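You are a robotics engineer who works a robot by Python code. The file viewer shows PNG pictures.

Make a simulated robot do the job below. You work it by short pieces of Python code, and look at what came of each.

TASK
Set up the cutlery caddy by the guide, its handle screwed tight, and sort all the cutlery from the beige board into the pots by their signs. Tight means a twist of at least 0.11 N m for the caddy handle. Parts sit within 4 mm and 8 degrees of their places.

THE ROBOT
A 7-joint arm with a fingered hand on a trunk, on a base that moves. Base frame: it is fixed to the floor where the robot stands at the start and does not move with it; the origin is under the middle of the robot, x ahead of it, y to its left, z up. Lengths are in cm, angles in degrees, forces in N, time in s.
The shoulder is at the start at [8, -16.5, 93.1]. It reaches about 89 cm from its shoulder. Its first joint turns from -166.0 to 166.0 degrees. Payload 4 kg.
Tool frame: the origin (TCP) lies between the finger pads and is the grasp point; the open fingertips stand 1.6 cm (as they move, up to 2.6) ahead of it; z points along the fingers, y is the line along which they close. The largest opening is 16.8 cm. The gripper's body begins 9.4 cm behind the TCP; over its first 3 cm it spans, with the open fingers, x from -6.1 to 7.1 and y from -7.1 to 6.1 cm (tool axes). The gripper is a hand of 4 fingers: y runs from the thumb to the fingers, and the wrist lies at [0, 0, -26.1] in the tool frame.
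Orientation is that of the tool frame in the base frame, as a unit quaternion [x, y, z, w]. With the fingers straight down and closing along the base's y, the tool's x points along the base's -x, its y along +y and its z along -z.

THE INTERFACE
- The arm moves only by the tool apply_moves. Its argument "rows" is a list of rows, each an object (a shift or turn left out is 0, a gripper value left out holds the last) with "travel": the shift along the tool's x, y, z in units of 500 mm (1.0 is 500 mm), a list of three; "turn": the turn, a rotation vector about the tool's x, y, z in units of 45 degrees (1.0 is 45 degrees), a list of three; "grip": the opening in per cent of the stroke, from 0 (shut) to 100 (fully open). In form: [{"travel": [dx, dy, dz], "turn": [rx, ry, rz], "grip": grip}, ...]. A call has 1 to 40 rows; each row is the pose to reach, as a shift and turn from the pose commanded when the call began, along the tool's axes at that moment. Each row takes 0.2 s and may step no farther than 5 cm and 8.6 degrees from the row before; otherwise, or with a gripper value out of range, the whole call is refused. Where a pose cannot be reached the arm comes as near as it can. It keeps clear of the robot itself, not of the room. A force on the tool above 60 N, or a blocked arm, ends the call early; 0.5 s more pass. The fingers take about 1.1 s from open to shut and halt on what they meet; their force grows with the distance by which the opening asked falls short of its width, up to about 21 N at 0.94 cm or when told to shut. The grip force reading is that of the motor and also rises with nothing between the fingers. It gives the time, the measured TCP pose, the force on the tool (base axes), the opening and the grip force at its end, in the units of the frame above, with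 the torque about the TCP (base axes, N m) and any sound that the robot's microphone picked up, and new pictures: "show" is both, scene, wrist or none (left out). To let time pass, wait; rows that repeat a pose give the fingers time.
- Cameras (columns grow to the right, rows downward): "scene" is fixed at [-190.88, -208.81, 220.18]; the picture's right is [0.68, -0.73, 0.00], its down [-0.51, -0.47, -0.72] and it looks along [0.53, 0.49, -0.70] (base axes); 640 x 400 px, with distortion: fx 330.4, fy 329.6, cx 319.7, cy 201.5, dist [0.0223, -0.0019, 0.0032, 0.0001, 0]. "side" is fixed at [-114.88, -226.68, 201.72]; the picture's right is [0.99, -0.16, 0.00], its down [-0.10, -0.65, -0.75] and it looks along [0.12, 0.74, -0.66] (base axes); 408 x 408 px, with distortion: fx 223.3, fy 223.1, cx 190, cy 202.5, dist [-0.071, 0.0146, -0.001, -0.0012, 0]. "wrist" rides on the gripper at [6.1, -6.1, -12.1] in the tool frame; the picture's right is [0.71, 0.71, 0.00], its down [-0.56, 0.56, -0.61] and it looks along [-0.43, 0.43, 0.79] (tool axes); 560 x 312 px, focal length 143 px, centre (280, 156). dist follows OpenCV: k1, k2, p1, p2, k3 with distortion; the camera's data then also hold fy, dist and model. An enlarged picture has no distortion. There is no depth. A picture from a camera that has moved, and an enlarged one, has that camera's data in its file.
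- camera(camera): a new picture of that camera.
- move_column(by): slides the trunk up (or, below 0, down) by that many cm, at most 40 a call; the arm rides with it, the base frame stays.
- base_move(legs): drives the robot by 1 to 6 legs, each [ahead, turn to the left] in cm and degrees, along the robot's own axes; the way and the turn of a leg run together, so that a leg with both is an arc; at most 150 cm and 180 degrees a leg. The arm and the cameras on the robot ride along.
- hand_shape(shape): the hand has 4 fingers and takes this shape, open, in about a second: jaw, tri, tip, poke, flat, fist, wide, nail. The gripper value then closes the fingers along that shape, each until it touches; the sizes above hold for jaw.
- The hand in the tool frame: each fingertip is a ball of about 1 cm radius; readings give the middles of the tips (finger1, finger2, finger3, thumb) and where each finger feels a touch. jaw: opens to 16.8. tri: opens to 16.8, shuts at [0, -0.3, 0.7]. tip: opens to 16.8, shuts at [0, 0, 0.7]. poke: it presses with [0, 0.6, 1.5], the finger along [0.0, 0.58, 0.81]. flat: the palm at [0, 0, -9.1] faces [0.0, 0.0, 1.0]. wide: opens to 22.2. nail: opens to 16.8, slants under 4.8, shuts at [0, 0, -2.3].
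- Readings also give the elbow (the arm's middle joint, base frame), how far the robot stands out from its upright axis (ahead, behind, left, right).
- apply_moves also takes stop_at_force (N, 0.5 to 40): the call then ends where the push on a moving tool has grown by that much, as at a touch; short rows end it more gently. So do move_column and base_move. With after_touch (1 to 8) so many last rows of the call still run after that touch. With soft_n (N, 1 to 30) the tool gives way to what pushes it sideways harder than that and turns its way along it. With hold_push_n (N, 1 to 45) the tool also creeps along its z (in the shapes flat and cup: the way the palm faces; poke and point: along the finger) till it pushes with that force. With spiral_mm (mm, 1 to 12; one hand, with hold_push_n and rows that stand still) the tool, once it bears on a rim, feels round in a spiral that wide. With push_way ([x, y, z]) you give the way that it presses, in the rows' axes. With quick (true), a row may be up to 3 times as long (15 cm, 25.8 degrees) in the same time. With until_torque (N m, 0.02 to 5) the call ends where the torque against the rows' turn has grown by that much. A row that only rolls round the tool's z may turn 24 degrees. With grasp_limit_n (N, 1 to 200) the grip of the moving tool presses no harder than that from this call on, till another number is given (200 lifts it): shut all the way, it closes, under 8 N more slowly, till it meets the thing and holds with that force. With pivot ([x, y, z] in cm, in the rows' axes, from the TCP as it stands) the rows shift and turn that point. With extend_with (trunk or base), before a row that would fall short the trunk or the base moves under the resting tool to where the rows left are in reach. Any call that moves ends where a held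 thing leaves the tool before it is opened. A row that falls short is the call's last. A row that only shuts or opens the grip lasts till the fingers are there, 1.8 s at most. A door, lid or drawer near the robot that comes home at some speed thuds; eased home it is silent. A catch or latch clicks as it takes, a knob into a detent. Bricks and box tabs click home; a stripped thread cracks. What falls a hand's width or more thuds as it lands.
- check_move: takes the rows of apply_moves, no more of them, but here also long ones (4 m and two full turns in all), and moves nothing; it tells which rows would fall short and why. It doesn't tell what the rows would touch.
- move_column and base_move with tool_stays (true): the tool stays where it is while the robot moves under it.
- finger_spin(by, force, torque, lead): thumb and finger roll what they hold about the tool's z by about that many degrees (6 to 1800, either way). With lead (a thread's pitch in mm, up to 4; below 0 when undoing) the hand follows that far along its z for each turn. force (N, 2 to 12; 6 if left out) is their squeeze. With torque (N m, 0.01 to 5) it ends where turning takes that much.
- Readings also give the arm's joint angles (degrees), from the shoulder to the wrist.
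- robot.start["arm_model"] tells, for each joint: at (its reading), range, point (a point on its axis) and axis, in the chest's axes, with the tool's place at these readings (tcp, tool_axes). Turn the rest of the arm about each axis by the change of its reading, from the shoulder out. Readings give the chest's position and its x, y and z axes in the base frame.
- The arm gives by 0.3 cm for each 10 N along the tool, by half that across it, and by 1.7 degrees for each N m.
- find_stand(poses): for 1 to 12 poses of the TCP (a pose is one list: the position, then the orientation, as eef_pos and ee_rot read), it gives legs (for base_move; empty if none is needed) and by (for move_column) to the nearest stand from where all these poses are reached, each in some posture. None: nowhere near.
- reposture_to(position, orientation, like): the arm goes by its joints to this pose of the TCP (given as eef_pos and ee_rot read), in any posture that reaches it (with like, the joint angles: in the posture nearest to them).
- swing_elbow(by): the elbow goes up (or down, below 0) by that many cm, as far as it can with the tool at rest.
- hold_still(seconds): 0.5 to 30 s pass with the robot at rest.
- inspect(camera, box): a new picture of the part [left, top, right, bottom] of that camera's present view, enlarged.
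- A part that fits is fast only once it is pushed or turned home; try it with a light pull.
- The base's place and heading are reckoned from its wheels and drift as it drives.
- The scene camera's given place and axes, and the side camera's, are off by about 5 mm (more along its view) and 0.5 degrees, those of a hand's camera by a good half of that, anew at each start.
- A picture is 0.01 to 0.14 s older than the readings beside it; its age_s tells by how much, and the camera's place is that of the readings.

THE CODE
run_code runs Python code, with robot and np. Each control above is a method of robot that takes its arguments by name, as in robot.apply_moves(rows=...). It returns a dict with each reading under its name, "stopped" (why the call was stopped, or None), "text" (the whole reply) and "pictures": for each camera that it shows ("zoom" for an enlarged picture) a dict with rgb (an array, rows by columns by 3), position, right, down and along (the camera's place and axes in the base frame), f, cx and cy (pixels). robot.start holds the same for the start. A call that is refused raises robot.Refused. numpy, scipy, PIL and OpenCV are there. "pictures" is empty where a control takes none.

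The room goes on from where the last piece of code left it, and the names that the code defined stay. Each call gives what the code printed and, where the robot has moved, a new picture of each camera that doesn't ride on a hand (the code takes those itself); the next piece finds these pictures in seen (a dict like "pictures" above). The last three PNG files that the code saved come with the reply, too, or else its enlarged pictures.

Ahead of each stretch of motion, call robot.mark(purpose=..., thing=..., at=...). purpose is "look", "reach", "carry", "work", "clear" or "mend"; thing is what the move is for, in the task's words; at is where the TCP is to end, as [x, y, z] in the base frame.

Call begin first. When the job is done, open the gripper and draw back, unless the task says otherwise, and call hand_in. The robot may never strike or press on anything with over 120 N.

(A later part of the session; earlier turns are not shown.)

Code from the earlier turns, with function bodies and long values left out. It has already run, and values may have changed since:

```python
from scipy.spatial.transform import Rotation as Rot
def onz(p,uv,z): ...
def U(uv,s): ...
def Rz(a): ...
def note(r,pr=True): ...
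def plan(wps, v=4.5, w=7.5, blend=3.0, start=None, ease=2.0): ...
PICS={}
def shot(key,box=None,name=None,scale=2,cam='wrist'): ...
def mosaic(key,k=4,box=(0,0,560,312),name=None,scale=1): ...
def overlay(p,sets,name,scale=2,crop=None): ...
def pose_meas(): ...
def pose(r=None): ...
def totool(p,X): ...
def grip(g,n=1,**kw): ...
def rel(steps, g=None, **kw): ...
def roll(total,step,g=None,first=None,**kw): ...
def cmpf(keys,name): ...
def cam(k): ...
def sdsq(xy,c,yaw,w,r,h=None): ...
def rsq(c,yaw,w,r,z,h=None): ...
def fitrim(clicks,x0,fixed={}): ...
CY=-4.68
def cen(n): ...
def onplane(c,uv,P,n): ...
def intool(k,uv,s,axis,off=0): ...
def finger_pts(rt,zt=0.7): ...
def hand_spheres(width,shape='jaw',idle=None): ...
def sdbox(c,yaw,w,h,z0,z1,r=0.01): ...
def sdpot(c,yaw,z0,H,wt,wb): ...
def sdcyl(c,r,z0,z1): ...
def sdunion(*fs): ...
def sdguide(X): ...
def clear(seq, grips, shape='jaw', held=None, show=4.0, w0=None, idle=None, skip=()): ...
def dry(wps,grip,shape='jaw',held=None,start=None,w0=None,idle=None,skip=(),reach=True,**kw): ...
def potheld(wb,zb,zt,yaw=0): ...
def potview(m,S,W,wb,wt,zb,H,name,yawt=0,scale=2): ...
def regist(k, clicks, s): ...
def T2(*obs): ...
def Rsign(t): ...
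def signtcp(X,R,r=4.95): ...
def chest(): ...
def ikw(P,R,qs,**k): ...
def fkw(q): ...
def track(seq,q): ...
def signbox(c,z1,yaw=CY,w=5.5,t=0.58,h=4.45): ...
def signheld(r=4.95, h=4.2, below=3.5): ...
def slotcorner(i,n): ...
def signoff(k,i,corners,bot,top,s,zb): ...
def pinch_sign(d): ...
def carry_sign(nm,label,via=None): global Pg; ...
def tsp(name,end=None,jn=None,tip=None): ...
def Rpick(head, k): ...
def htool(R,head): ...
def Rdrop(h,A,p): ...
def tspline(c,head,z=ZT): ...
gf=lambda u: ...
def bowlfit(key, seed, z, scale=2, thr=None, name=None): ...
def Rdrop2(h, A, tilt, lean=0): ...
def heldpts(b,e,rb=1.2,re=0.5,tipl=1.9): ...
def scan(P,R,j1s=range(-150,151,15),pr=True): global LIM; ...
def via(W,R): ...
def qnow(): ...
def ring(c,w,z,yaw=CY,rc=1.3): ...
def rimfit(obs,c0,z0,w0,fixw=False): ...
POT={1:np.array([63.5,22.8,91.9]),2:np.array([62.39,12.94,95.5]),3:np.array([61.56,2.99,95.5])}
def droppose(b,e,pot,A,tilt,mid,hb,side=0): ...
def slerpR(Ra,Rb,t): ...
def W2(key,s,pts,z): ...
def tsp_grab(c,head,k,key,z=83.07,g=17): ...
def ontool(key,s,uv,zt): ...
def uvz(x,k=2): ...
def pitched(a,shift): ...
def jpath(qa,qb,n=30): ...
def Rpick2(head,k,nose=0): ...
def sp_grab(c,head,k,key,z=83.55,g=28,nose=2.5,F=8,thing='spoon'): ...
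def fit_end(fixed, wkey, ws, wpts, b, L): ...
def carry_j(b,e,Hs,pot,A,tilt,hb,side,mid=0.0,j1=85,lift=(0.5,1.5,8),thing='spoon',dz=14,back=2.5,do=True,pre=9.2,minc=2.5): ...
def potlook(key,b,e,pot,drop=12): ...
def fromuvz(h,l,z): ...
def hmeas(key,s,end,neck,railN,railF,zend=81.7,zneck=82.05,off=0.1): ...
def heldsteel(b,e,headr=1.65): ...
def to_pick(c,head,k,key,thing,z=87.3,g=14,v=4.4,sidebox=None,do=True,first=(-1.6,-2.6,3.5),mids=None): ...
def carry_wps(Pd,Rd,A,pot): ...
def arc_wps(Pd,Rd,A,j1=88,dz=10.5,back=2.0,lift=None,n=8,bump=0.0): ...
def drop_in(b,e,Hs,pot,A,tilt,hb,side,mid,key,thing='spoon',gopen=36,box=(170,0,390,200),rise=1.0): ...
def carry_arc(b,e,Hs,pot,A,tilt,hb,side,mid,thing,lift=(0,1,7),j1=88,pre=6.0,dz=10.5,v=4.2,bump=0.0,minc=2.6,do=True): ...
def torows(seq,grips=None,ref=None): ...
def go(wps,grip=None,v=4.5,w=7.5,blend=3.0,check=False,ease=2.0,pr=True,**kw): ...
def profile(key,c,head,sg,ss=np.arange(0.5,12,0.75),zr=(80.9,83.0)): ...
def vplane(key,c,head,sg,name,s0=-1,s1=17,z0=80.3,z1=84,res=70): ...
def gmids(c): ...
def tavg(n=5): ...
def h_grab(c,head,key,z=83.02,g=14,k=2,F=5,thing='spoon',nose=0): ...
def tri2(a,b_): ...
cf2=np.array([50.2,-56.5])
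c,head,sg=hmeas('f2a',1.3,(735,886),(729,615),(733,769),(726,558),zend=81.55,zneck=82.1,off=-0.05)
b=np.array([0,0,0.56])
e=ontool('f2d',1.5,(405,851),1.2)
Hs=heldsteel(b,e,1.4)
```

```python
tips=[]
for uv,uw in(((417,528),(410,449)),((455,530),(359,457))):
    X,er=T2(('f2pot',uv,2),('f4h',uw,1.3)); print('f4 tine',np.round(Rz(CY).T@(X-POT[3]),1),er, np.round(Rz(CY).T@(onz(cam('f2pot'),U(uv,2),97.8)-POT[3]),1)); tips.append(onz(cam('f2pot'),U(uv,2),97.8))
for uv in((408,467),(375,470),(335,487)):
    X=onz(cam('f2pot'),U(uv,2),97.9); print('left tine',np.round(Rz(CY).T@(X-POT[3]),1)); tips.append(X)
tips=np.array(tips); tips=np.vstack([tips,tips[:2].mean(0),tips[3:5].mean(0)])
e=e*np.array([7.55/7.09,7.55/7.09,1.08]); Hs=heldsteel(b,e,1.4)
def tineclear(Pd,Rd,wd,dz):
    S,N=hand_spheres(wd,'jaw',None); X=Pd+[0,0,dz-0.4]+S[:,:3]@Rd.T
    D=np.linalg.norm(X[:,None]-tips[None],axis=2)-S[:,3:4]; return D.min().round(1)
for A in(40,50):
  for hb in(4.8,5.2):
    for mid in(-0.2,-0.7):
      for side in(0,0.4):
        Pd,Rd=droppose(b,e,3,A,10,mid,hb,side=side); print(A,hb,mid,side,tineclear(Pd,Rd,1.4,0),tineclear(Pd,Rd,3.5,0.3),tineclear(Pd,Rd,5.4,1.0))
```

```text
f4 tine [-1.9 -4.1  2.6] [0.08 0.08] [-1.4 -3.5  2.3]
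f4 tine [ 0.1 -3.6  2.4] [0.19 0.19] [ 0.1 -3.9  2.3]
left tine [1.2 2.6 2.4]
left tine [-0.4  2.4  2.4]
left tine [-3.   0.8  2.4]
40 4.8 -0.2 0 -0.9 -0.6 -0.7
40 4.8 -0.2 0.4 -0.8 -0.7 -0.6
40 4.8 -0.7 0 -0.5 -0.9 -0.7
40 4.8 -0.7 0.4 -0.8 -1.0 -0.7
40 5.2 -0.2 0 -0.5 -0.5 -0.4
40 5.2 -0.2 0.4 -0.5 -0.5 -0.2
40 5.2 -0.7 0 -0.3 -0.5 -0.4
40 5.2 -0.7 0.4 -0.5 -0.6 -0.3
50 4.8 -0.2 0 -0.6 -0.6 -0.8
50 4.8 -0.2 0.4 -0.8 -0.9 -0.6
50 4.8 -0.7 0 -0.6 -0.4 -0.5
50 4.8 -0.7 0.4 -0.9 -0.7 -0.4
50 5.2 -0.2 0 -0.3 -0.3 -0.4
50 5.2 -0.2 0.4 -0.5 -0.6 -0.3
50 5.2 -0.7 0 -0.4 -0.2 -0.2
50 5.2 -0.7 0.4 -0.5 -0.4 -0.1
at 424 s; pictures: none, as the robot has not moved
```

```python
tips=[]
for obs in [(('f3e',(560,297),1.4),('f3potc',(433,227),1.6)),(('f3e',(622,280),1.4),('f3potc',(407,232),1.6)),
            (('f4e',(535,284),1.4),('f4potc',(457,223),1.6)),(('f2pot',(417,528),2),('f4h',(410,449),1.3)),(('f2pot',(455,530),2),('f4h',(359,457),1.3))]:
    X,er=T2(*obs); print(np.round(Rz(CY).T@(X-POT[3]),1),er)
for k_,uv,s_ in(('f3potc',(433,227),1.6),('f3potc',(407,232),1.6),('f4potc',(457,223),1.6),('f3e',(560,297),1.4),('f3e',(622,280),1.4),('f4e',(535,284),1.4)):
    print(k_,np.round(Rz(CY).T@(onz(cam(k_),U(uv,s_),97.9)-POT[3]),1))
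print(hand_spheres(1.4,'jaw',None)[0][:8])
```

```text
[-1.   1.8  3.1] [0.12 0.12]
[-2.1  2.3  2.9] [0.03 0.03]
[0.4 1.9 2.8] [0.05 0.05]
[-1.9 -4.1  2.6] [0.08 0.08]
[ 0.1 -3.6  2.4] [0.19 0.19]
f3potc [-0.   2.9  2.4]
f3potc [-1.2  3.2  2.4]
f4potc [1.  2.6 2.4]
f3e [1.2 5.7 2.4]
f3e [-1.2  4.5  2.4]
f4e [1.7 3.8 2.4]
[[  3.8    0.   -10.2    1.3 ]
 [  4.18   0.    -8.66   1.3 ]
 [  4.56   0.    -7.12   1.3 ]
 [  4.94   0.    -5.58   1.3 ]
 [  5.33   0.    -4.04   1.6 ]
 [  4.58   0.    -3.09   1.2 ]
 [  3.84   0.    -2.15   1.2 ]
 [  3.09   0.    -1.2    1.2 ]]
at 424 s; pictures: none, as the robot has not moved
```

```python
tips=np.array([POT[3]+Rz(CY)@np.array(v) for v in[(-1.7,2.7,2.6),(-0.5,2.4,2.7),(0.7,2.3,2.6),(-1.7,-3.9,2.4),(-0.8,-3.8,2.4),(0.1,-3.7,2.4)]])
def tineclear(Pd,Rd,wd,dz):
    S,N=hand_spheres(wd,'jaw',None); X=Pd+[0,0,dz-0.3]+S[:,:3]@Rd.T
    D=np.linalg.norm(X[:,None]-tips[None],axis=2)-S[:,3:4]; i,j=np.unravel_index(D.argmin(),D.shape); return round(float(D.min()),1),N[i],int(j)
res=[]
for A in(25,35,45,55):
  for tilt in(8,13):
   for hb in(4.9,5.3):
    for mid in(0.4,-0.2,-0.7):
      for side in(-0.8,-0.4,0,0.4):
        Pd,Rd=droppose(b,e,3,A,tilt,mid,hb,side=side); v=[tineclear(Pd,Rd,1.4,0),tineclear(Pd,Rd,3.5,0.3),tineclear(Pd,Rd,5.4,1.0)]
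        res.append((min(x[0] for x in v),A,tilt,hb,mid,side,v))
res.sort(key=lambda x:-x[0])
for x in res[:14]: print(x)
for x in [x for x in res if x[3]==4.9][:6]: print(x)
```

```text
(0.7, 55, 13, 5.3, -0.2, -0.8, [(0.7, 'f2', 5), (0.9, 'f3', 1), (1.0, 'f3', 1)])
(0.6, 55, 8, 5.3, -0.2, -0.8, [(0.6, 'f2', 5), (0.9, 'f2', 5), (1.0, 'f3', 1)])
(0.6, 55, 13, 4.9, -0.2, -0.8, [(0.6, 'f2', 5), (0.7, 'f3', 1), (0.9, 'f3', 1)])
(0.6, 55, 13, 5.3, -0.7, -0.8, [(0.6, 'f2', 5), (0.8, 'f2', 5), (1.4, 'f2', 5)])
(0.5, 55, 8, 4.9, -0.2, -0.8, [(0.5, 'f2', 5), (0.8, 'f2', 5), (0.9, 'f3', 1)])
(0.5, 55, 8, 5.3, 0.4, -0.8, [(0.7, 'f2', 5), (0.5, 'f3', 1), (0.5, 'f3', 1)])
(0.4, 55, 8, 5.3, 0.4, -0.4, [(0.4, 'f2', 5), (0.4, 'f3', 1), (0.5, 'f3', 0)])
(0.4, 55, 8, 5.3, -0.7, -0.8, [(0.4, 'f2', 5), (0.7, 'f2', 5), (1.3, 'f2', 5)])
(0.4, 55, 13, 4.9, -0.7, -0.8, [(0.4, 'f2', 5), (0.7, 'f2', 5), (1.2, 'f2', 5)])
(0.4, 55, 13, 5.3, 0.4, -0.8, [(0.8, 'f3', 2), (0.4, 'f3', 1), (0.4, 'f3', 1)])
(0.4, 55, 13, 5.3, -0.2, -0.4, [(0.4, 'f2', 5), (0.8, 'f3', 1), (0.9, 'f3', 0)])
(0.3, 45, 13, 5.3, -0.2, -0.8, [(0.3, 'f2', 5), (0.5, 'f2', 5), (0.7, 'f3', 1)])
(0.3, 55, 8, 4.9, 0.4, -0.8, [(0.6, 'f2', 5), (0.3, 'f3', 1), (0.4, 'f3', 1)])
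(0.3, 55, 13, 5.3, -0.7, -0.4, [(0.3, 'f2', 5), (0.5, 'f2', 5), (1.0, 'f2', 5)])
(0.6, 55, 13, 4.9, -0.2, -0.8, [(0.6, 'f2', 5), (0.7, 'f3', 1), (0.9, 'f3', 1)])
(0.5, 55, 8, 4.9, -0.2, -0.8, [(0.5, 'f2', 5), (0.8, 'f2', 5), (0.9, 'f3', 1)])
(0.4, 55, 13, 4.9, -0.7, -0.8, [(0.4, 'f2', 5), (0.7, 'f2', 5), (1.2, 'f2', 5)])
(0.3, 55, 8, 4.9, 0.4, -0.8, [(0.6, 'f2', 5), (0.3, 'f3', 1), (0.4, 'f3', 1)])
(0.2, 55, 8, 4.9, 0.4, -0.4, [(0.3, 'f2', 5), (0.2, 'f3', 1), (0.3, 'f3', 0)])
(0.2, 55, 8, 4.9, -0.7, -0.8, [(0.2, 'f2', 5), (0.6, 'f2', 5), (1.2, 'f2', 5)])
at 424 s; pictures: none, as the robot has not moved
```

```python
r=carry_arc(b,e,Hs,3,55,11,5.0,-0.75,-0.1,'fork',lift=(0.8,1,7),j1=100,v=4.0,pre=6.2)
if r:
    potlook('f2e',b,e,3); mosaic('f2e2',k=3,box=(170,70,390,290)); P,R=pose()
    overlay(PICS['f2e2'],[(cam('f2e2'),[ring(POT[3],6.6,POT[3][2])],'red'),(cam('f2e2'),[np.array([P+R@b,P+R@e])],'lime')],'a.png',1.4)
```

```text
clear: {'inGrey': (1.7, 'held', 11.0), 'grey': (3.8, 'held', 11.0)}
27 [[  99.  -61.   41.   85.   -0.   53.  -84.    0.]
 [  97.  -68.   30.   91.  -10.   49.  -50.    0.]
 [  96.  -77.   22.  101.  -23.   30.   -1.    0.]
 [  94.  -86.   16.  111.  -34.   15.   41.    0.]
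 [  93.  -93.   10.  119.  -44.    0.   78.    0.]
 [  90. -100.   12.  125.  -49.  -16.   99.    0.]
 [  90. -100.   26.  127.  -53.  -25.   86.    0.]]
every row is in reach
t 429.6 P [ 62.22   2.68 106.79] z [ 0.54  0.79 -0.29] y [ 0.48 -0.57 -0.66] F [0.6, -0.1, 0.4] T [0.0, -0.02, 0.0] w 1.29 gf 4.6 stop None
   q [85.8, -97.1, 12.2, 126.6, -48.3, -16.9, 98.0] {'touch': [None, [-0.55, 1.06, 0.6], [-1.21, 0.38, 0.67], None], "joints allow a turn about the tool's z of": [70.0, -270.0], 'stops so far': '1, the hardest at 78 N'}
[[1.2, 0.05, 0.39], [-0.05, 1.56, 0.66], [-1.64, -0.06, 0.63], [0.0, -1.04, 0.42]] [None, [-0.55, 1.06, 0.6], [-1.21, 0.38, 0.67], None] [ 62.38   2.74 106.91] [ 62.22   2.63 100.66]
at 430 s; pictures: scene, side, b.png, c.png, a.png
```

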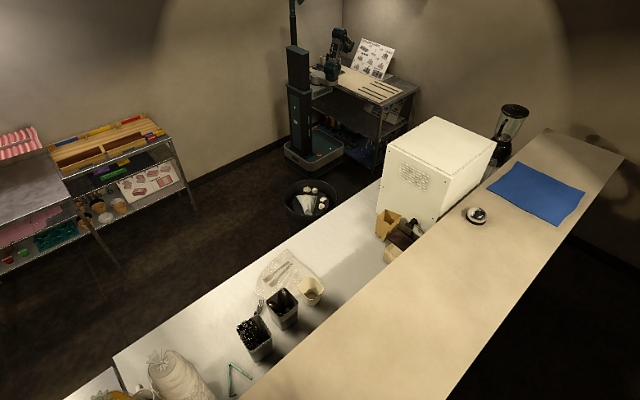

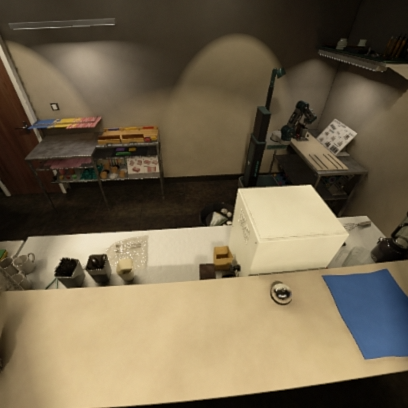

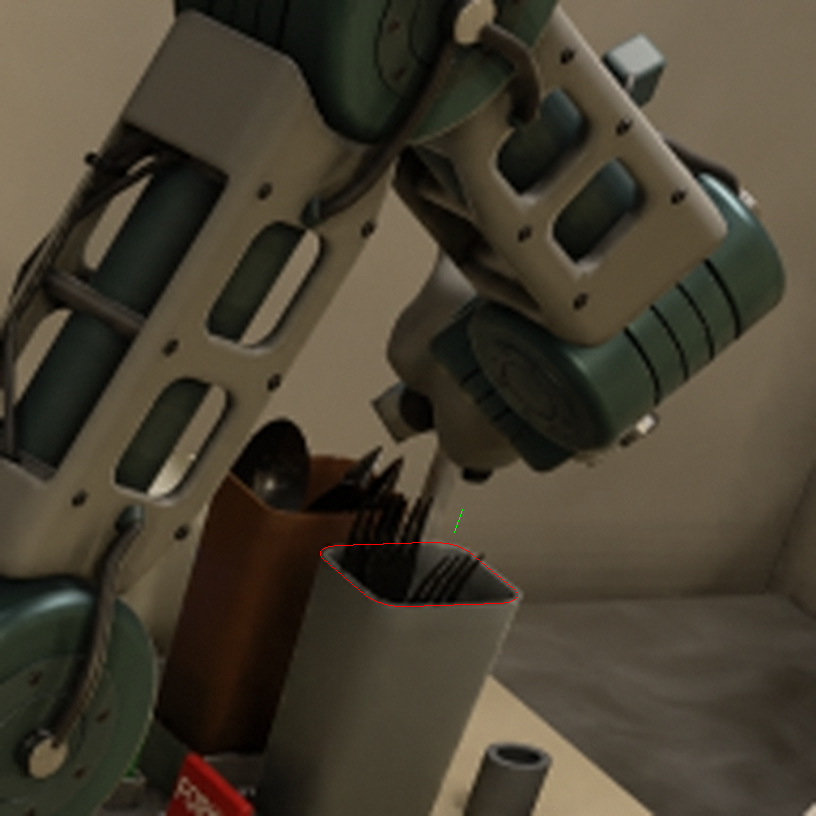

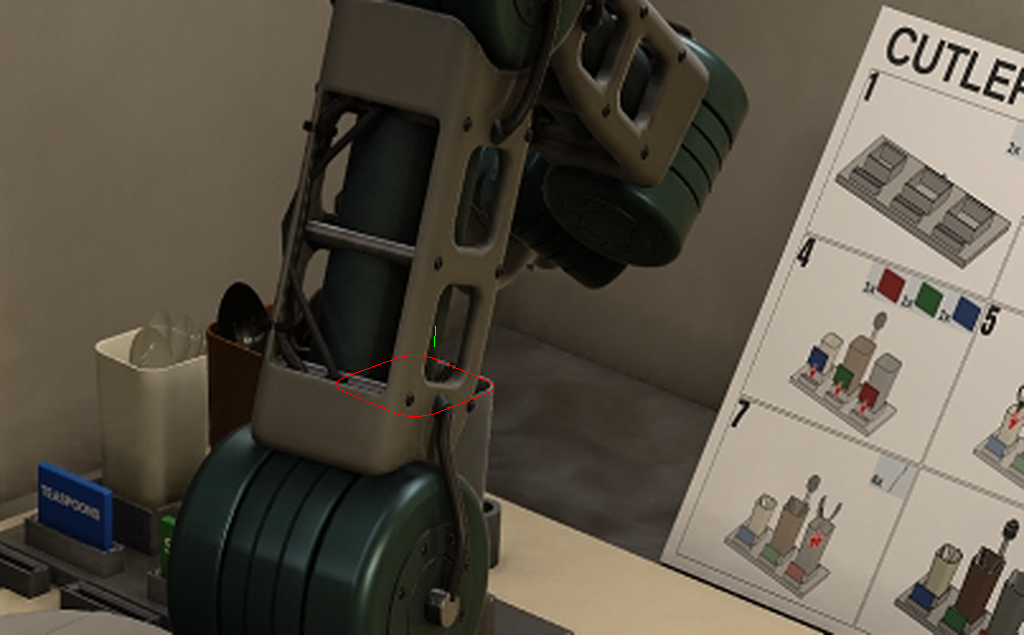

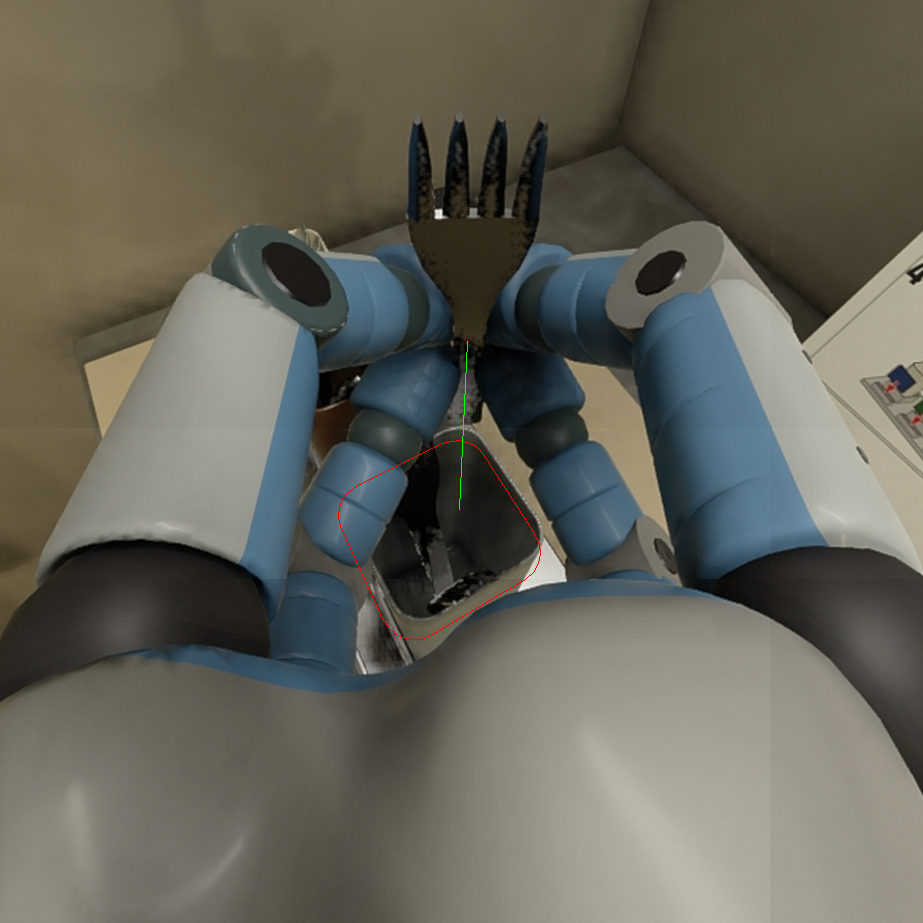

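```python
shot('f2z',[255,140,305,210],'a.png',scale=1.6)
bp=np.array([-0.86,0.74,0.63])
for zt in(3,3.5,4,4.5):
    ee=ontool('f2e2',1.4,(464,424),zt); print(zt,uvz(ee),np.linalg.norm(ee-bp))
for zt in(-3,-4,-5,-6):
    ee=ontool('f2e2',1.4,(479,117),zt); e1=ontool('f2e2',1.4,(417,118),zt); e2=ontool('f2e2',1.4,(542,118),zt); print('tip',zt,uvz(ee),np.linalg.norm(ee-bp),np.linalg.norm(e1-e2))
e1=ontool('f2d',1.5,(380,282),0.4); e2=ontool('f2d',1.5,(484,284),0.4); print(uvz((e1+e2)/2),np.linalg.norm(e1-e2),np.linalg.norm((e1+e2)/2-bp))
shot('f2zs',[302,120,310,128],'b.png',scale=2,cam='side')
```

```text
3 [-5.31 -0.09  3.  ] 4.808224665352203
3.5 [-5.79 -0.09  3.5 ] 5.470630001533883
4 [-6.26 -0.08  4.  ] 6.138858173548996
4.5 [-6.74 -0.08  4.5 ] 6.811195608430393
tip -3 [ 6.35  0.02 -3.  ] 8.311738887476348 1.776904380692566
tip -4 [ 6.62 -0.01 -4.  ] 9.028554248806964 1.576616597441104
tip -5 [ 6.89 -0.03 -5.  ] 9.802886863846206 1.3763288141896424
tip -6 [ 7.17 -0.06 -6.  ] 10.622165525858705 1.1760410309381797
[7.84 0.21 0.4 ] 1.669186534476958 8.977985766573989
at 430 s; pictures: a.png, b.png
```

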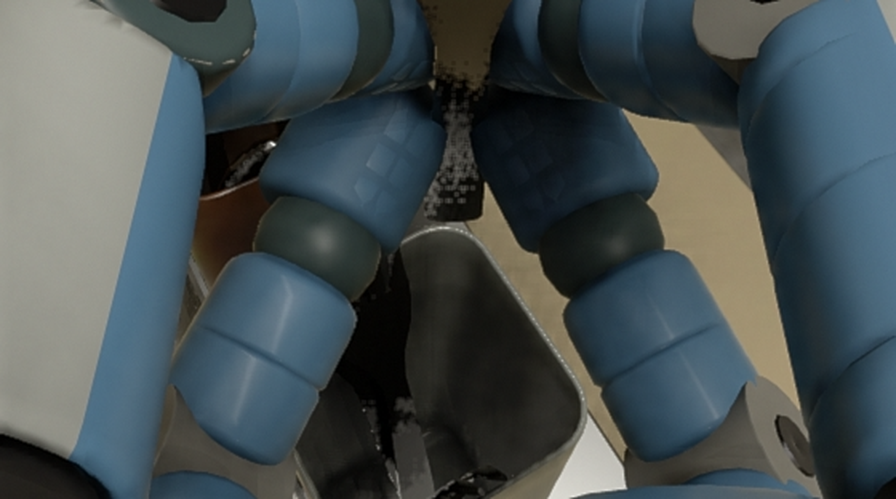

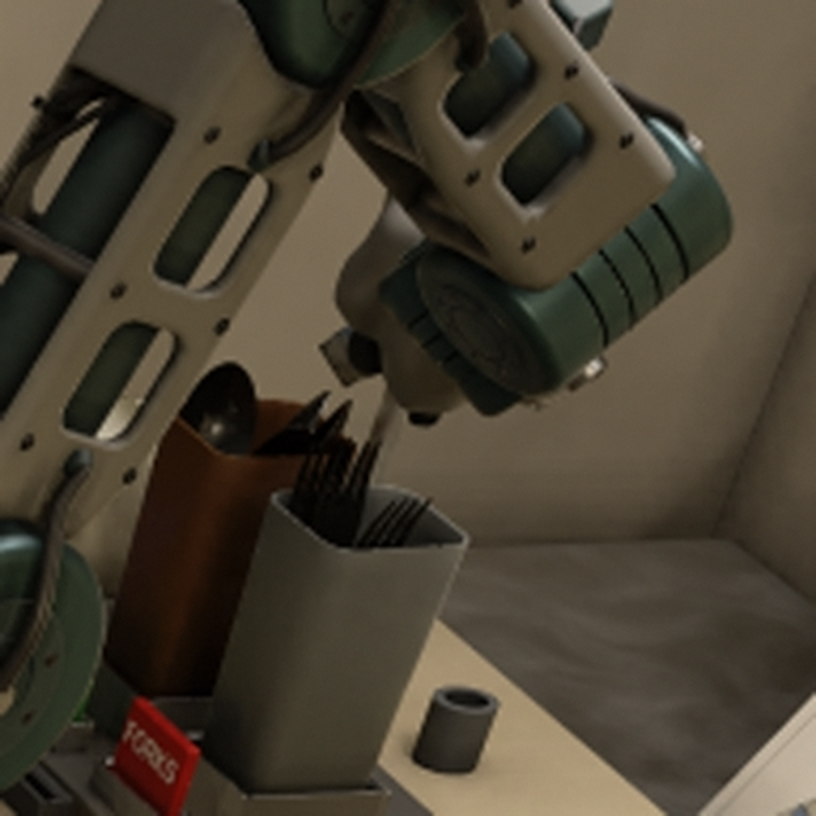

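```python
b=bp; e=ontool('f2e2',1.4,(463,424),4.25); Hs=heldsteel(b,e,1.4); print(uvz(e),np.linalg.norm(e-b))
P,R=pose(); print('now end',Rz(CY).T@(P+R@e-POT[3]))
for hb in(3.5,3.9):
  for mid in(0.2,-0.3):
    for side in(-0.9,-0.5):
        Pd,Rd=droppose(b,e,3,55,-2,mid,hb,side=side); print(hb,mid,side,[tineclear(Pd,Rd,1.4,0),tineclear(Pd,Rd,3.5,0.3),tineclear(Pd,Rd,5.4,1.0)])
Pd,Rd=droppose(b,e,3,55,-2,0.0,3.7,side=-0.8); print(Pd,Rd[:,2],P)
wps=[(0.35*P+0.65*Pd+[0,0,1.6],slerpR(R,Rd,0.8)),(Pd,Rd)]
seq=plan(wps,v=1.6,w=5,blend=1.5)
clear(seq,[10]*len(seq),held=Hs[9:],show=4,skip=('inGrey',))
for p_,r_,_ in seq: print(np.round(Rz(CY).T@(p_+r_@e-POT[3]),1),np.round(Rz(CY).T@(p_+r_@b-POT[3]),1))
print(np.round(track(seq,qnow()))[[0,-1]]); print(robot.check_move(rows=torows(seq))['text'][:60])
clear([(Pd,Rd,0),(Pd+[0,0,1],Rd,1)],[33,33],w0=5.5,show=4,skip=('inGrey',))
```

```text
[-6.5  -0.12  4.25] 6.474827546484529
now end [1.95 1.72 3.96]
3.5 0.2 -0.9 [(0.7, 'f2', 5), (0.9, 'f2', 5), (1.4, 'f2', 5)]
3.5 0.2 -0.5 [(0.5, 'f2', 5), (0.6, 'f2', 5), (1.1, 'f2', 5)]
3.5 -0.3 -0.9 [(0.4, 'f2', 5), (0.8, 'f2', 5), (1.1, 'f2', 5)]
3.5 -0.3 -0.5 [(0.2, 'f2', 5), (0.4, 'f2', 5), (0.8, 'f2', 5)]
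3.9 0.2 -0.9 [(0.9, 'f2', 5), (1.1, 'f2', 5), (1.5, 'f3', 1)]
3.9 0.2 -0.5 [(0.7, 'f2', 5), (0.8, 'f2', 5), (1.3, 'f2', 5)]
3.9 -0.3 -0.9 [(0.7, 'f2', 5), (0.9, 'f2', 5), (1.3, 'f2', 5)]
3.9 -0.3 -0.5 [(0.5, 'f2', 5), (0.6, 'f2', 5), (1.0, 'f2', 5)]
[ 62.25   2.45 100.49] [ 0.49  0.69 -0.53] [ 62.38   2.74 106.91]
clear: {'grey': (2.5, 'f3', 2.0)}
[1.8 1.5 3.6] [0.9 0.  9.8]
[1.6 1.1 2.8] [ 0.8 -0.1  9.2]
[1.2 0.5 1.7] [ 0.8 -0.2  8.1]
[1.  0.1 0.2] [ 0.7 -0.4  6.7]
[ 0.8 -0.1 -1.3] [ 0.7 -0.4  5.2]
[ 0.8 -0.2 -2.3] [ 0.6 -0.5  4.2]
[ 0.7 -0.3 -2.8] [ 0.6 -0.5  3.7]
[[ 85. -97.  11. 126. -47. -15. 100.   0.]
 [ 81. -99.  11. 125. -34.  -6. 106.   0.]]
every row is in reach
fingertips at the last pose, as now be
clear: {'grey': (1.4, 'f3', 0)}
at 430 s; pictures: scene, side
```

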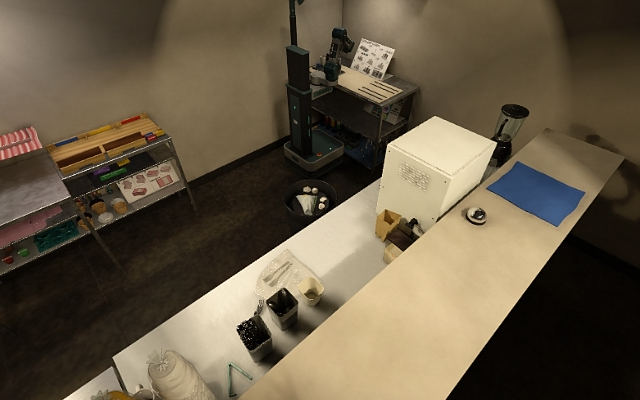

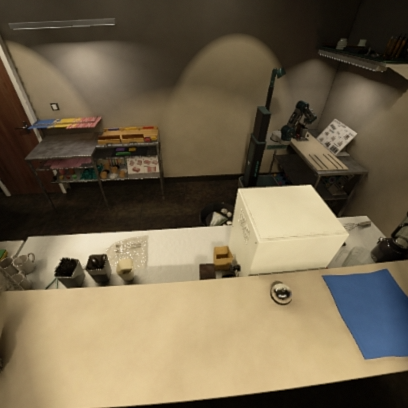

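```python
Pd,Rd=droppose(b,e,3,55,-2,0.1,3.4,side=-0.8)
wps=[(0.35*P+0.65*Pd+[0,0,1.7],slerpR(R,Rd,0.8)),(Pd,Rd)]
robot.mark(purpose='carry',thing='fork',at=Pd.tolist())
r=go(wps,v=1.6,w=5,blend=1.5); print(r['fingertips'],r.get('touch'))
mosaic('f2g',k=3,box=(190,60,370,260),name='a.png',scale=1.5); shot('f2gs',[298,114,314,130],'b.png',scale=2,cam='side')
```

```text
t 431.5 P [ 62.08   2.61 100.12] z [ 0.49  0.7  -0.53] y [ 0.37 -0.71 -0.6 ] F [-0.2, -0.6, -0.2] T [-0.01, 0.01, 0.02] w 1.29 gf 5.3 stop None
   q [86.7, -104.1, 15.1, 122.0, -34.7, -5.9, 105.5] {'touch': [None, [-0.47, 1.06, 0.62], [-1.13, 0.5, 0.64], None], "joints allow a turn about the tool's z of": [60.0, -270.0], 'stops so far': '1, the hardest at 78 N'}
[[1.2, 0.05, 0.39], [-0.05, 1.56, 0.66], [-1.64, -0.06, 0.63], [0.0, -1.04, 0.42]] [None, [-0.47, 1.06, 0.62], [-1.13, 0.5, 0.64], None]
at 432 s; pictures: scene, side, a.png, b.png
```

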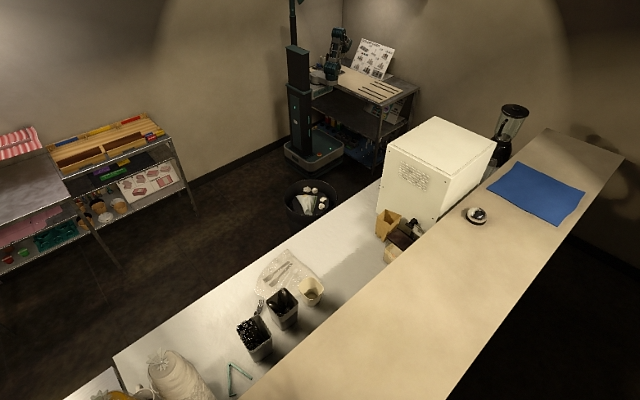

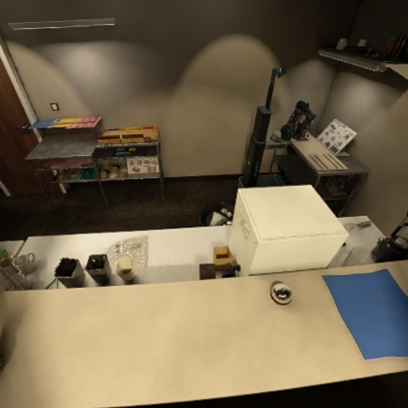

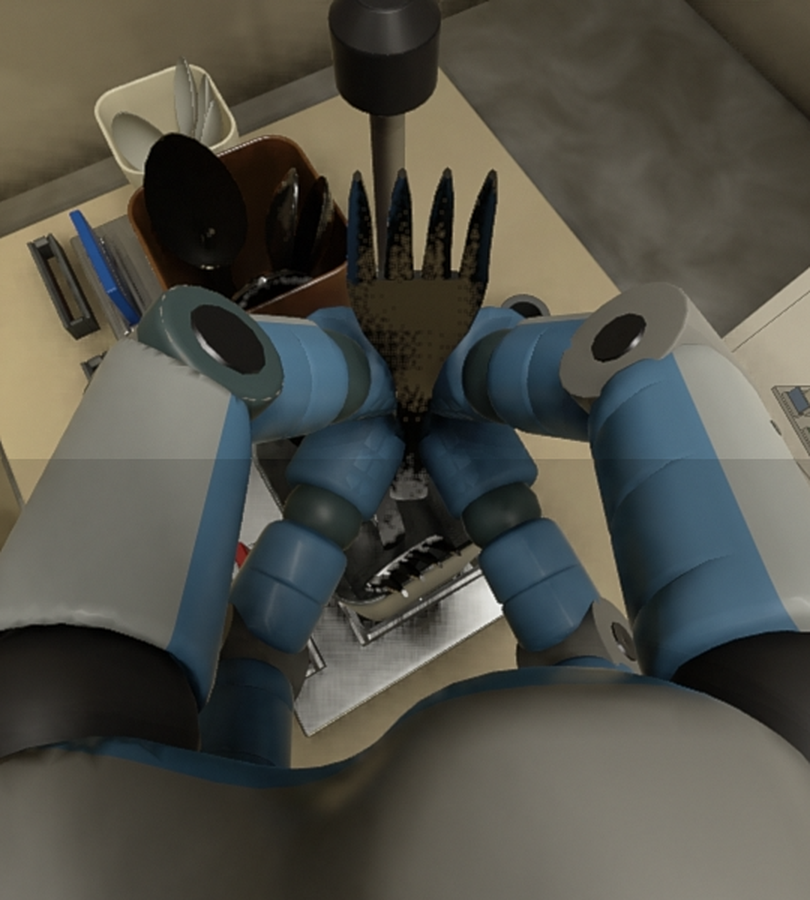

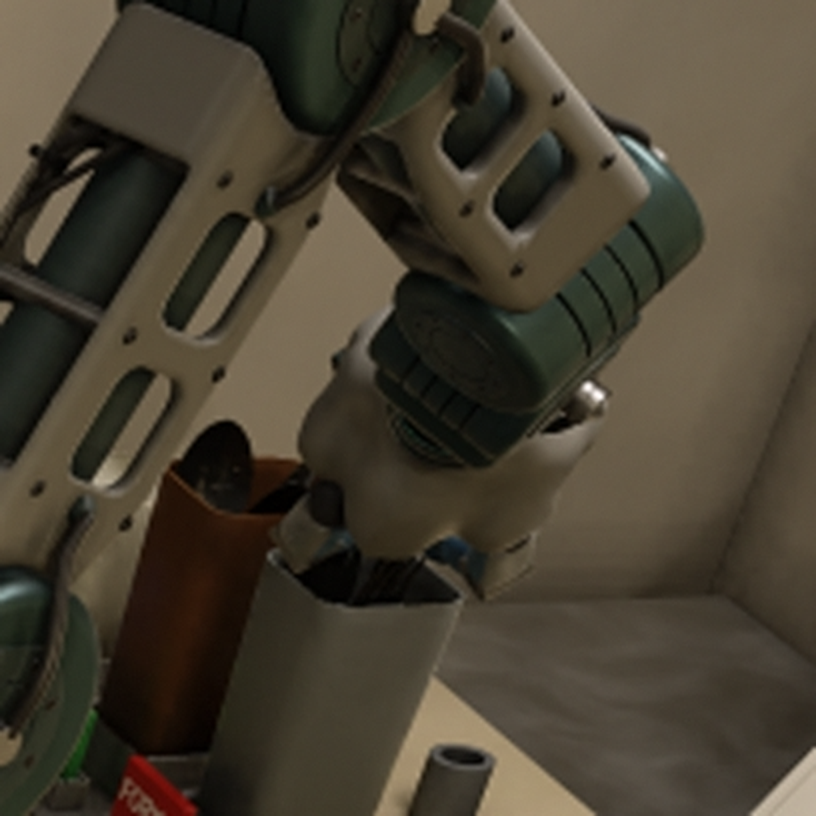

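```python
P,R=pose(); steps=[(0,0,0.0),(0,0,0.1),(0,0,0.35),(0,0,0.7),(0,0,1.1),(0,0,1.2)]; gs=[15,19,24,30,36,36]
rows=[{'travel':((R.T@np.array(s_))/50).tolist(),'turn':[0,0,0],'grip':g_} for s_,g_ in zip(steps,gs)]
print(rows[-1])
```

```text
{'travel': [0.01444075483192199, -0.014359745083366708, -0.012698910229820795], 'turn': [0, 0, 0], 'grip': 36}
at 432 s; pictures: none, as the robot has not moved
```

```python
robot.mark(purpose='clear',thing='fork',at=(P+[0,0,1.2]).tolist())
r=note(robot.apply_moves(rows=rows,grasp_limit_n=200)); print(r['fingertips'],r.get('touch'))
mosaic('f2h',k=3,box=(190,60,370,260),name='a.png',scale=1.6); shot('f2hs',[298,114,314,130],'b.png',scale=2,cam='side')
```

```text
t 433.6 P [ 62.27   2.63 101.34] z [ 0.49  0.7  -0.53] y [ 0.37 -0.71 -0.6 ] F [1.0, -0.7, -0.1] T [0.03, 0.03, -0.02] w 6.09 gf 0.2 stop None
   q [86.3, -103.7, 13.4, 121.2, -34.5, -3.9, 106.9] {"joints allow a turn about the tool's z of": [60.0, -280.0], 'stops so far': '1, the hardest at 78 N'}
[[3.82, -0.02, 0.56], [-0.01, 3.9, 0.69], [-4.04, 0.01, 0.58], [-0.05, -3.93, 0.7]] None
at 434 s; pictures: scene, side, a.png, b.png
```

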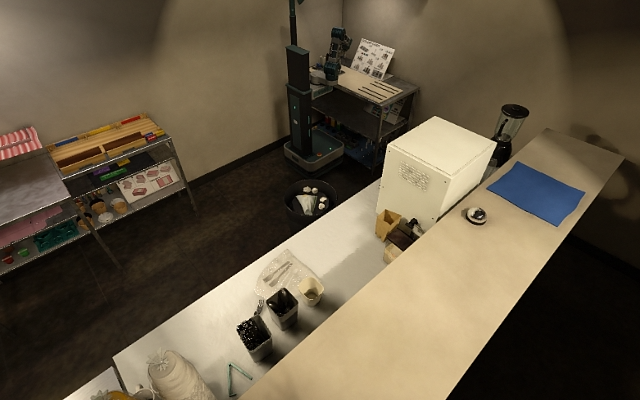

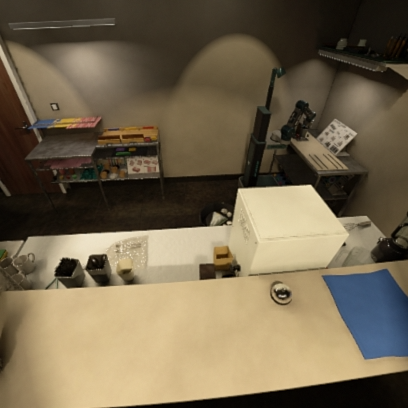

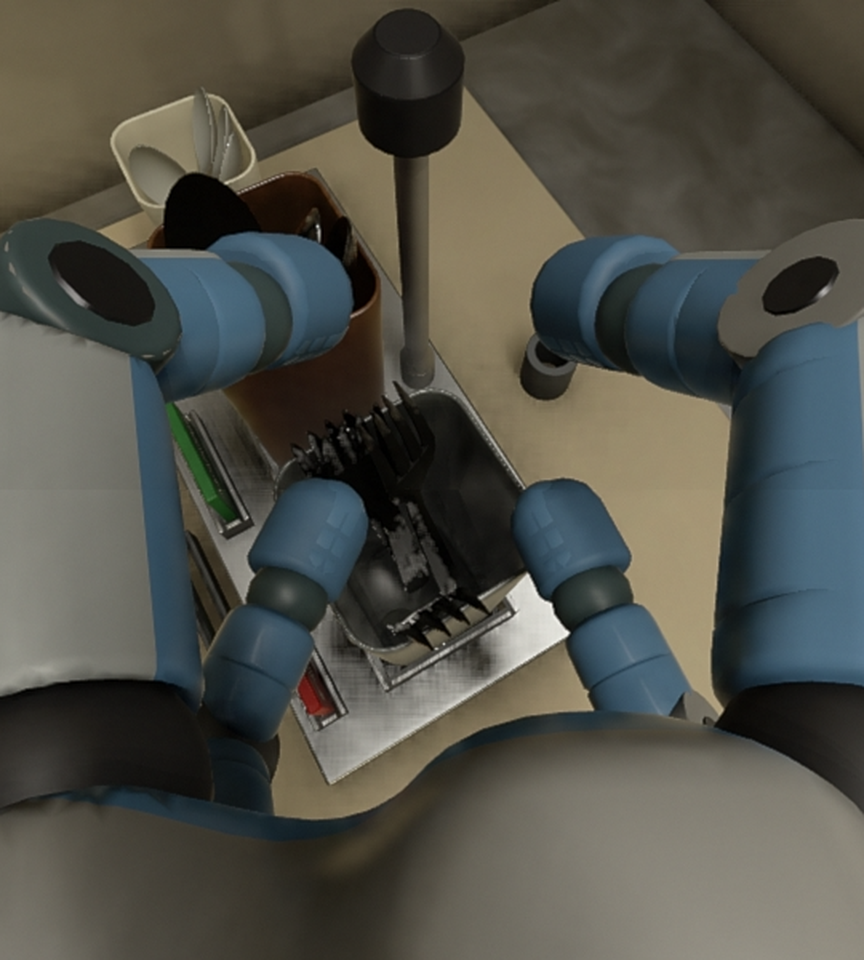

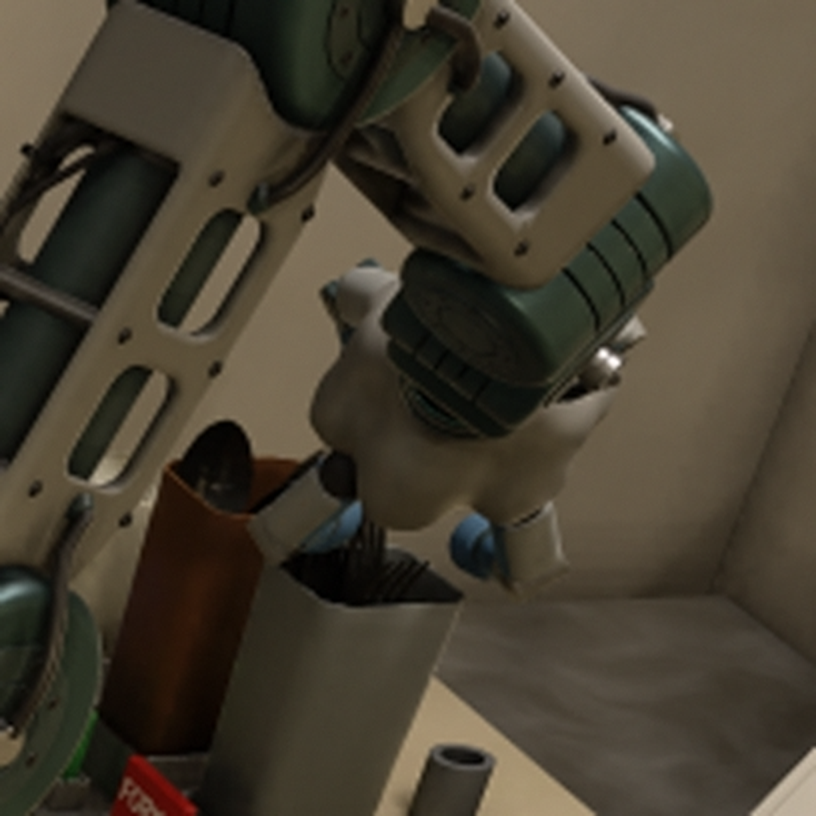

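```python
P,R=pose(); Pe=P+np.array([-4.0,-11,13.])
Re=Rot.from_rotvec(Rz(55)[:,1]*np.radians(12)).as_matrix()@R
wps=[(P+[-0.8,-1.3,4.0],R),(Pe,Re)]
gf=lambda u: 36 if u<1.15 else 100
seq=dry(wps,gf,v=3.5); Tq=track(seq,qnow()); print(np.round(Tq[[0,-1]]))
if Tq[:,7].max()<0.1:
    robot.mark(purpose='clear',thing='cutlery caddy',at=Pe.tolist())
    r=go(wps,grip=gf,v=3.5)
    mosaic('fin',k=4,box=(140,60,420,270),name='a.png',scale=1.2)
    shot('fins',[294,112,316,134],'b.png',scale=2.4,cam='side'); shot('finc',[320,46,356,80],'c.png',scale=1.8,cam='scene')
```

```text
clear: {'inGrey': (1.0, 'f3', 0.2), 'grey': (3.0, 'f3', 0.2)}
8 rows; every row is in reach
[[  87. -103.   12.  121.  -35.   -2.  108.    0.]
 [  90.  -88.   -3.  103.  -53.   39.  124.    0.]]
t 435.7 P [ 58.21  -8.32 114.32] z [ 0.41  0.58 -0.7 ] y [ 0.3  -0.81 -0.5 ] F [0.0, -0.4, -0.4] T [0.01, 0.0, 0.01] w 16.78 gf 0.0 stop None
   q [88.2, -86.8, -4.1, 104.2, -52.8, 38.6, 123.5] {"joints allow a turn about the tool's z of": [40.0, -300.0], 'stops so far': '1, the hardest at 78 N'}
at 436 s; pictures: scene, side, a.png, b.png, c.png
```

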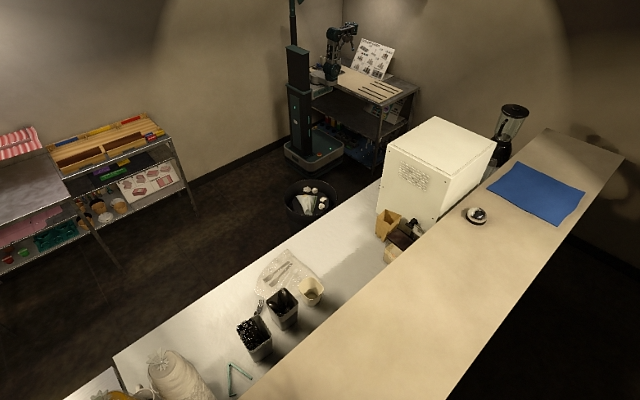

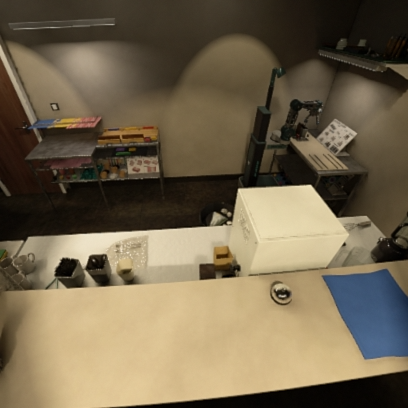

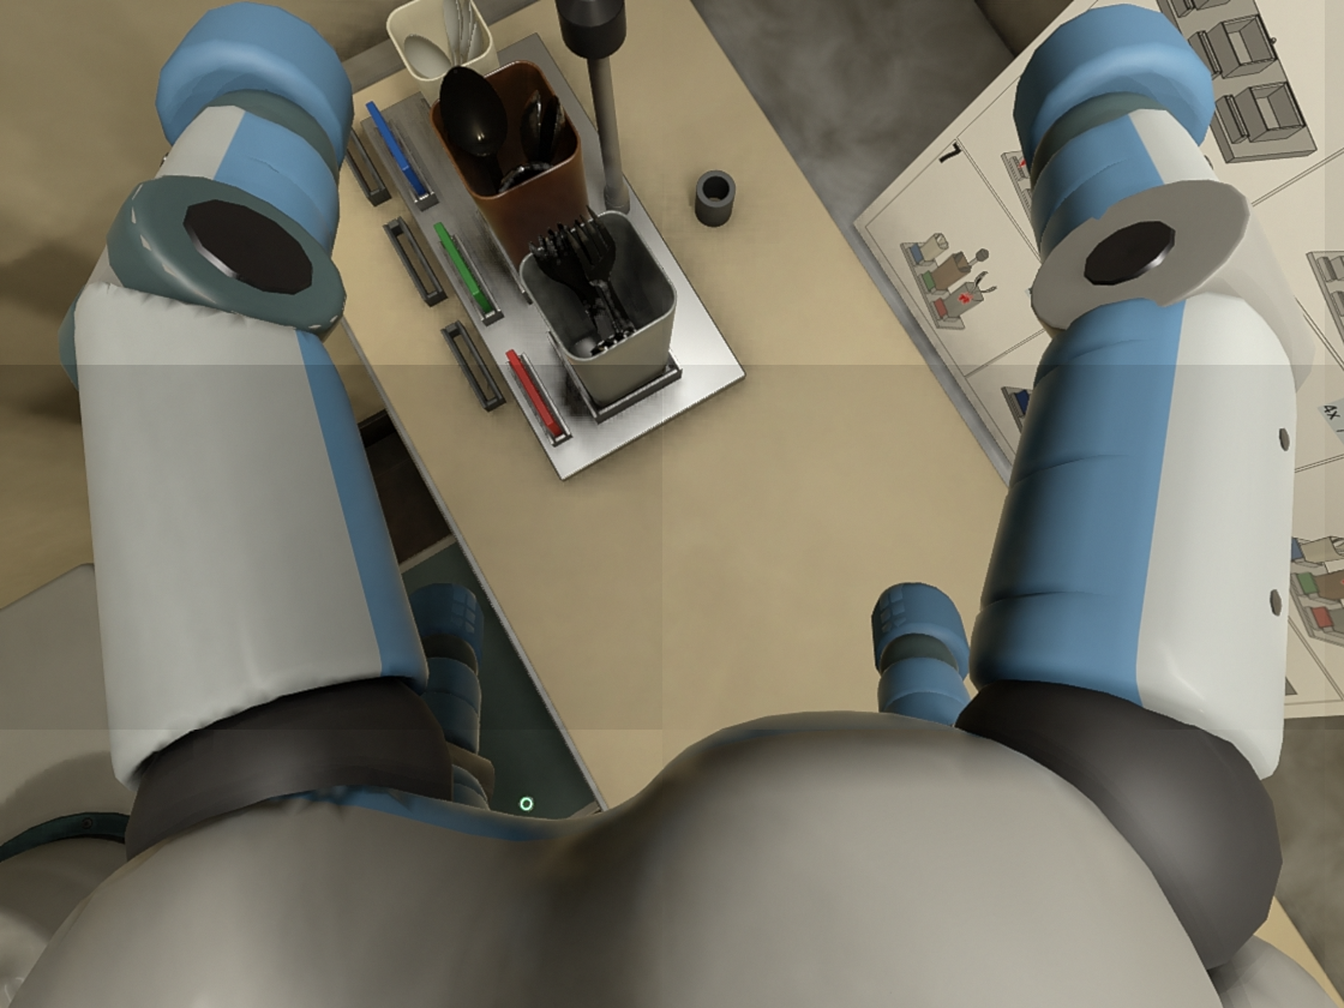

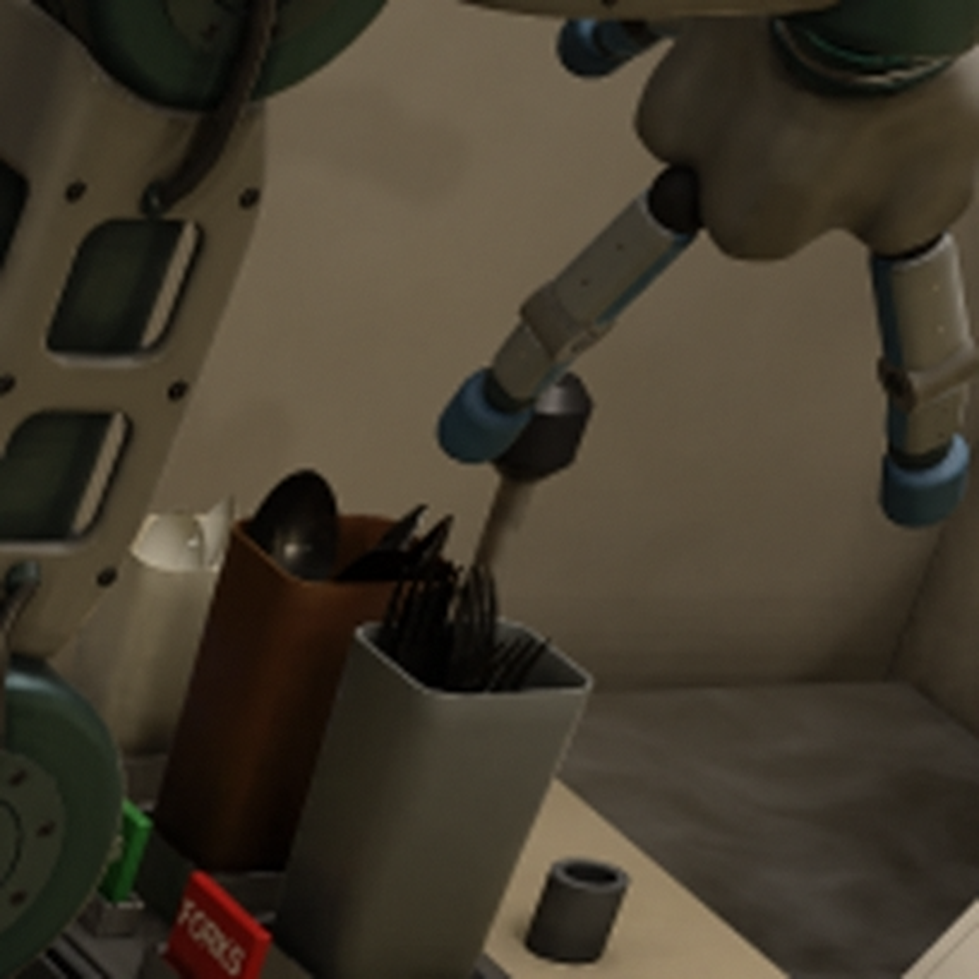

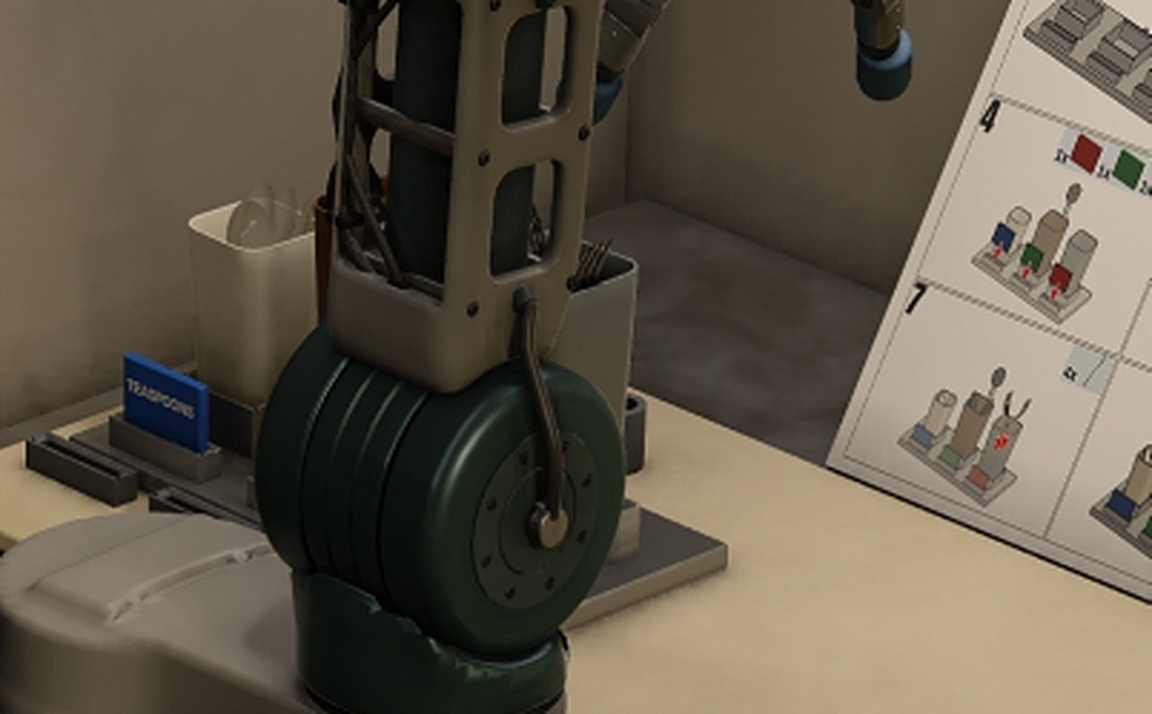

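```python
mosaic('fin2',k=3,box=(205,45,305,165),name='a.png',scale=1.1)
shot('fing',[350,36,398,84],'b.png',scale=2.6,cam='scene')
shot('finb',[284,124,356,184],'c.png',scale=2.6,cam='side')
```

```text
at 436 s; pictures: a.png, b.png, c.png
```

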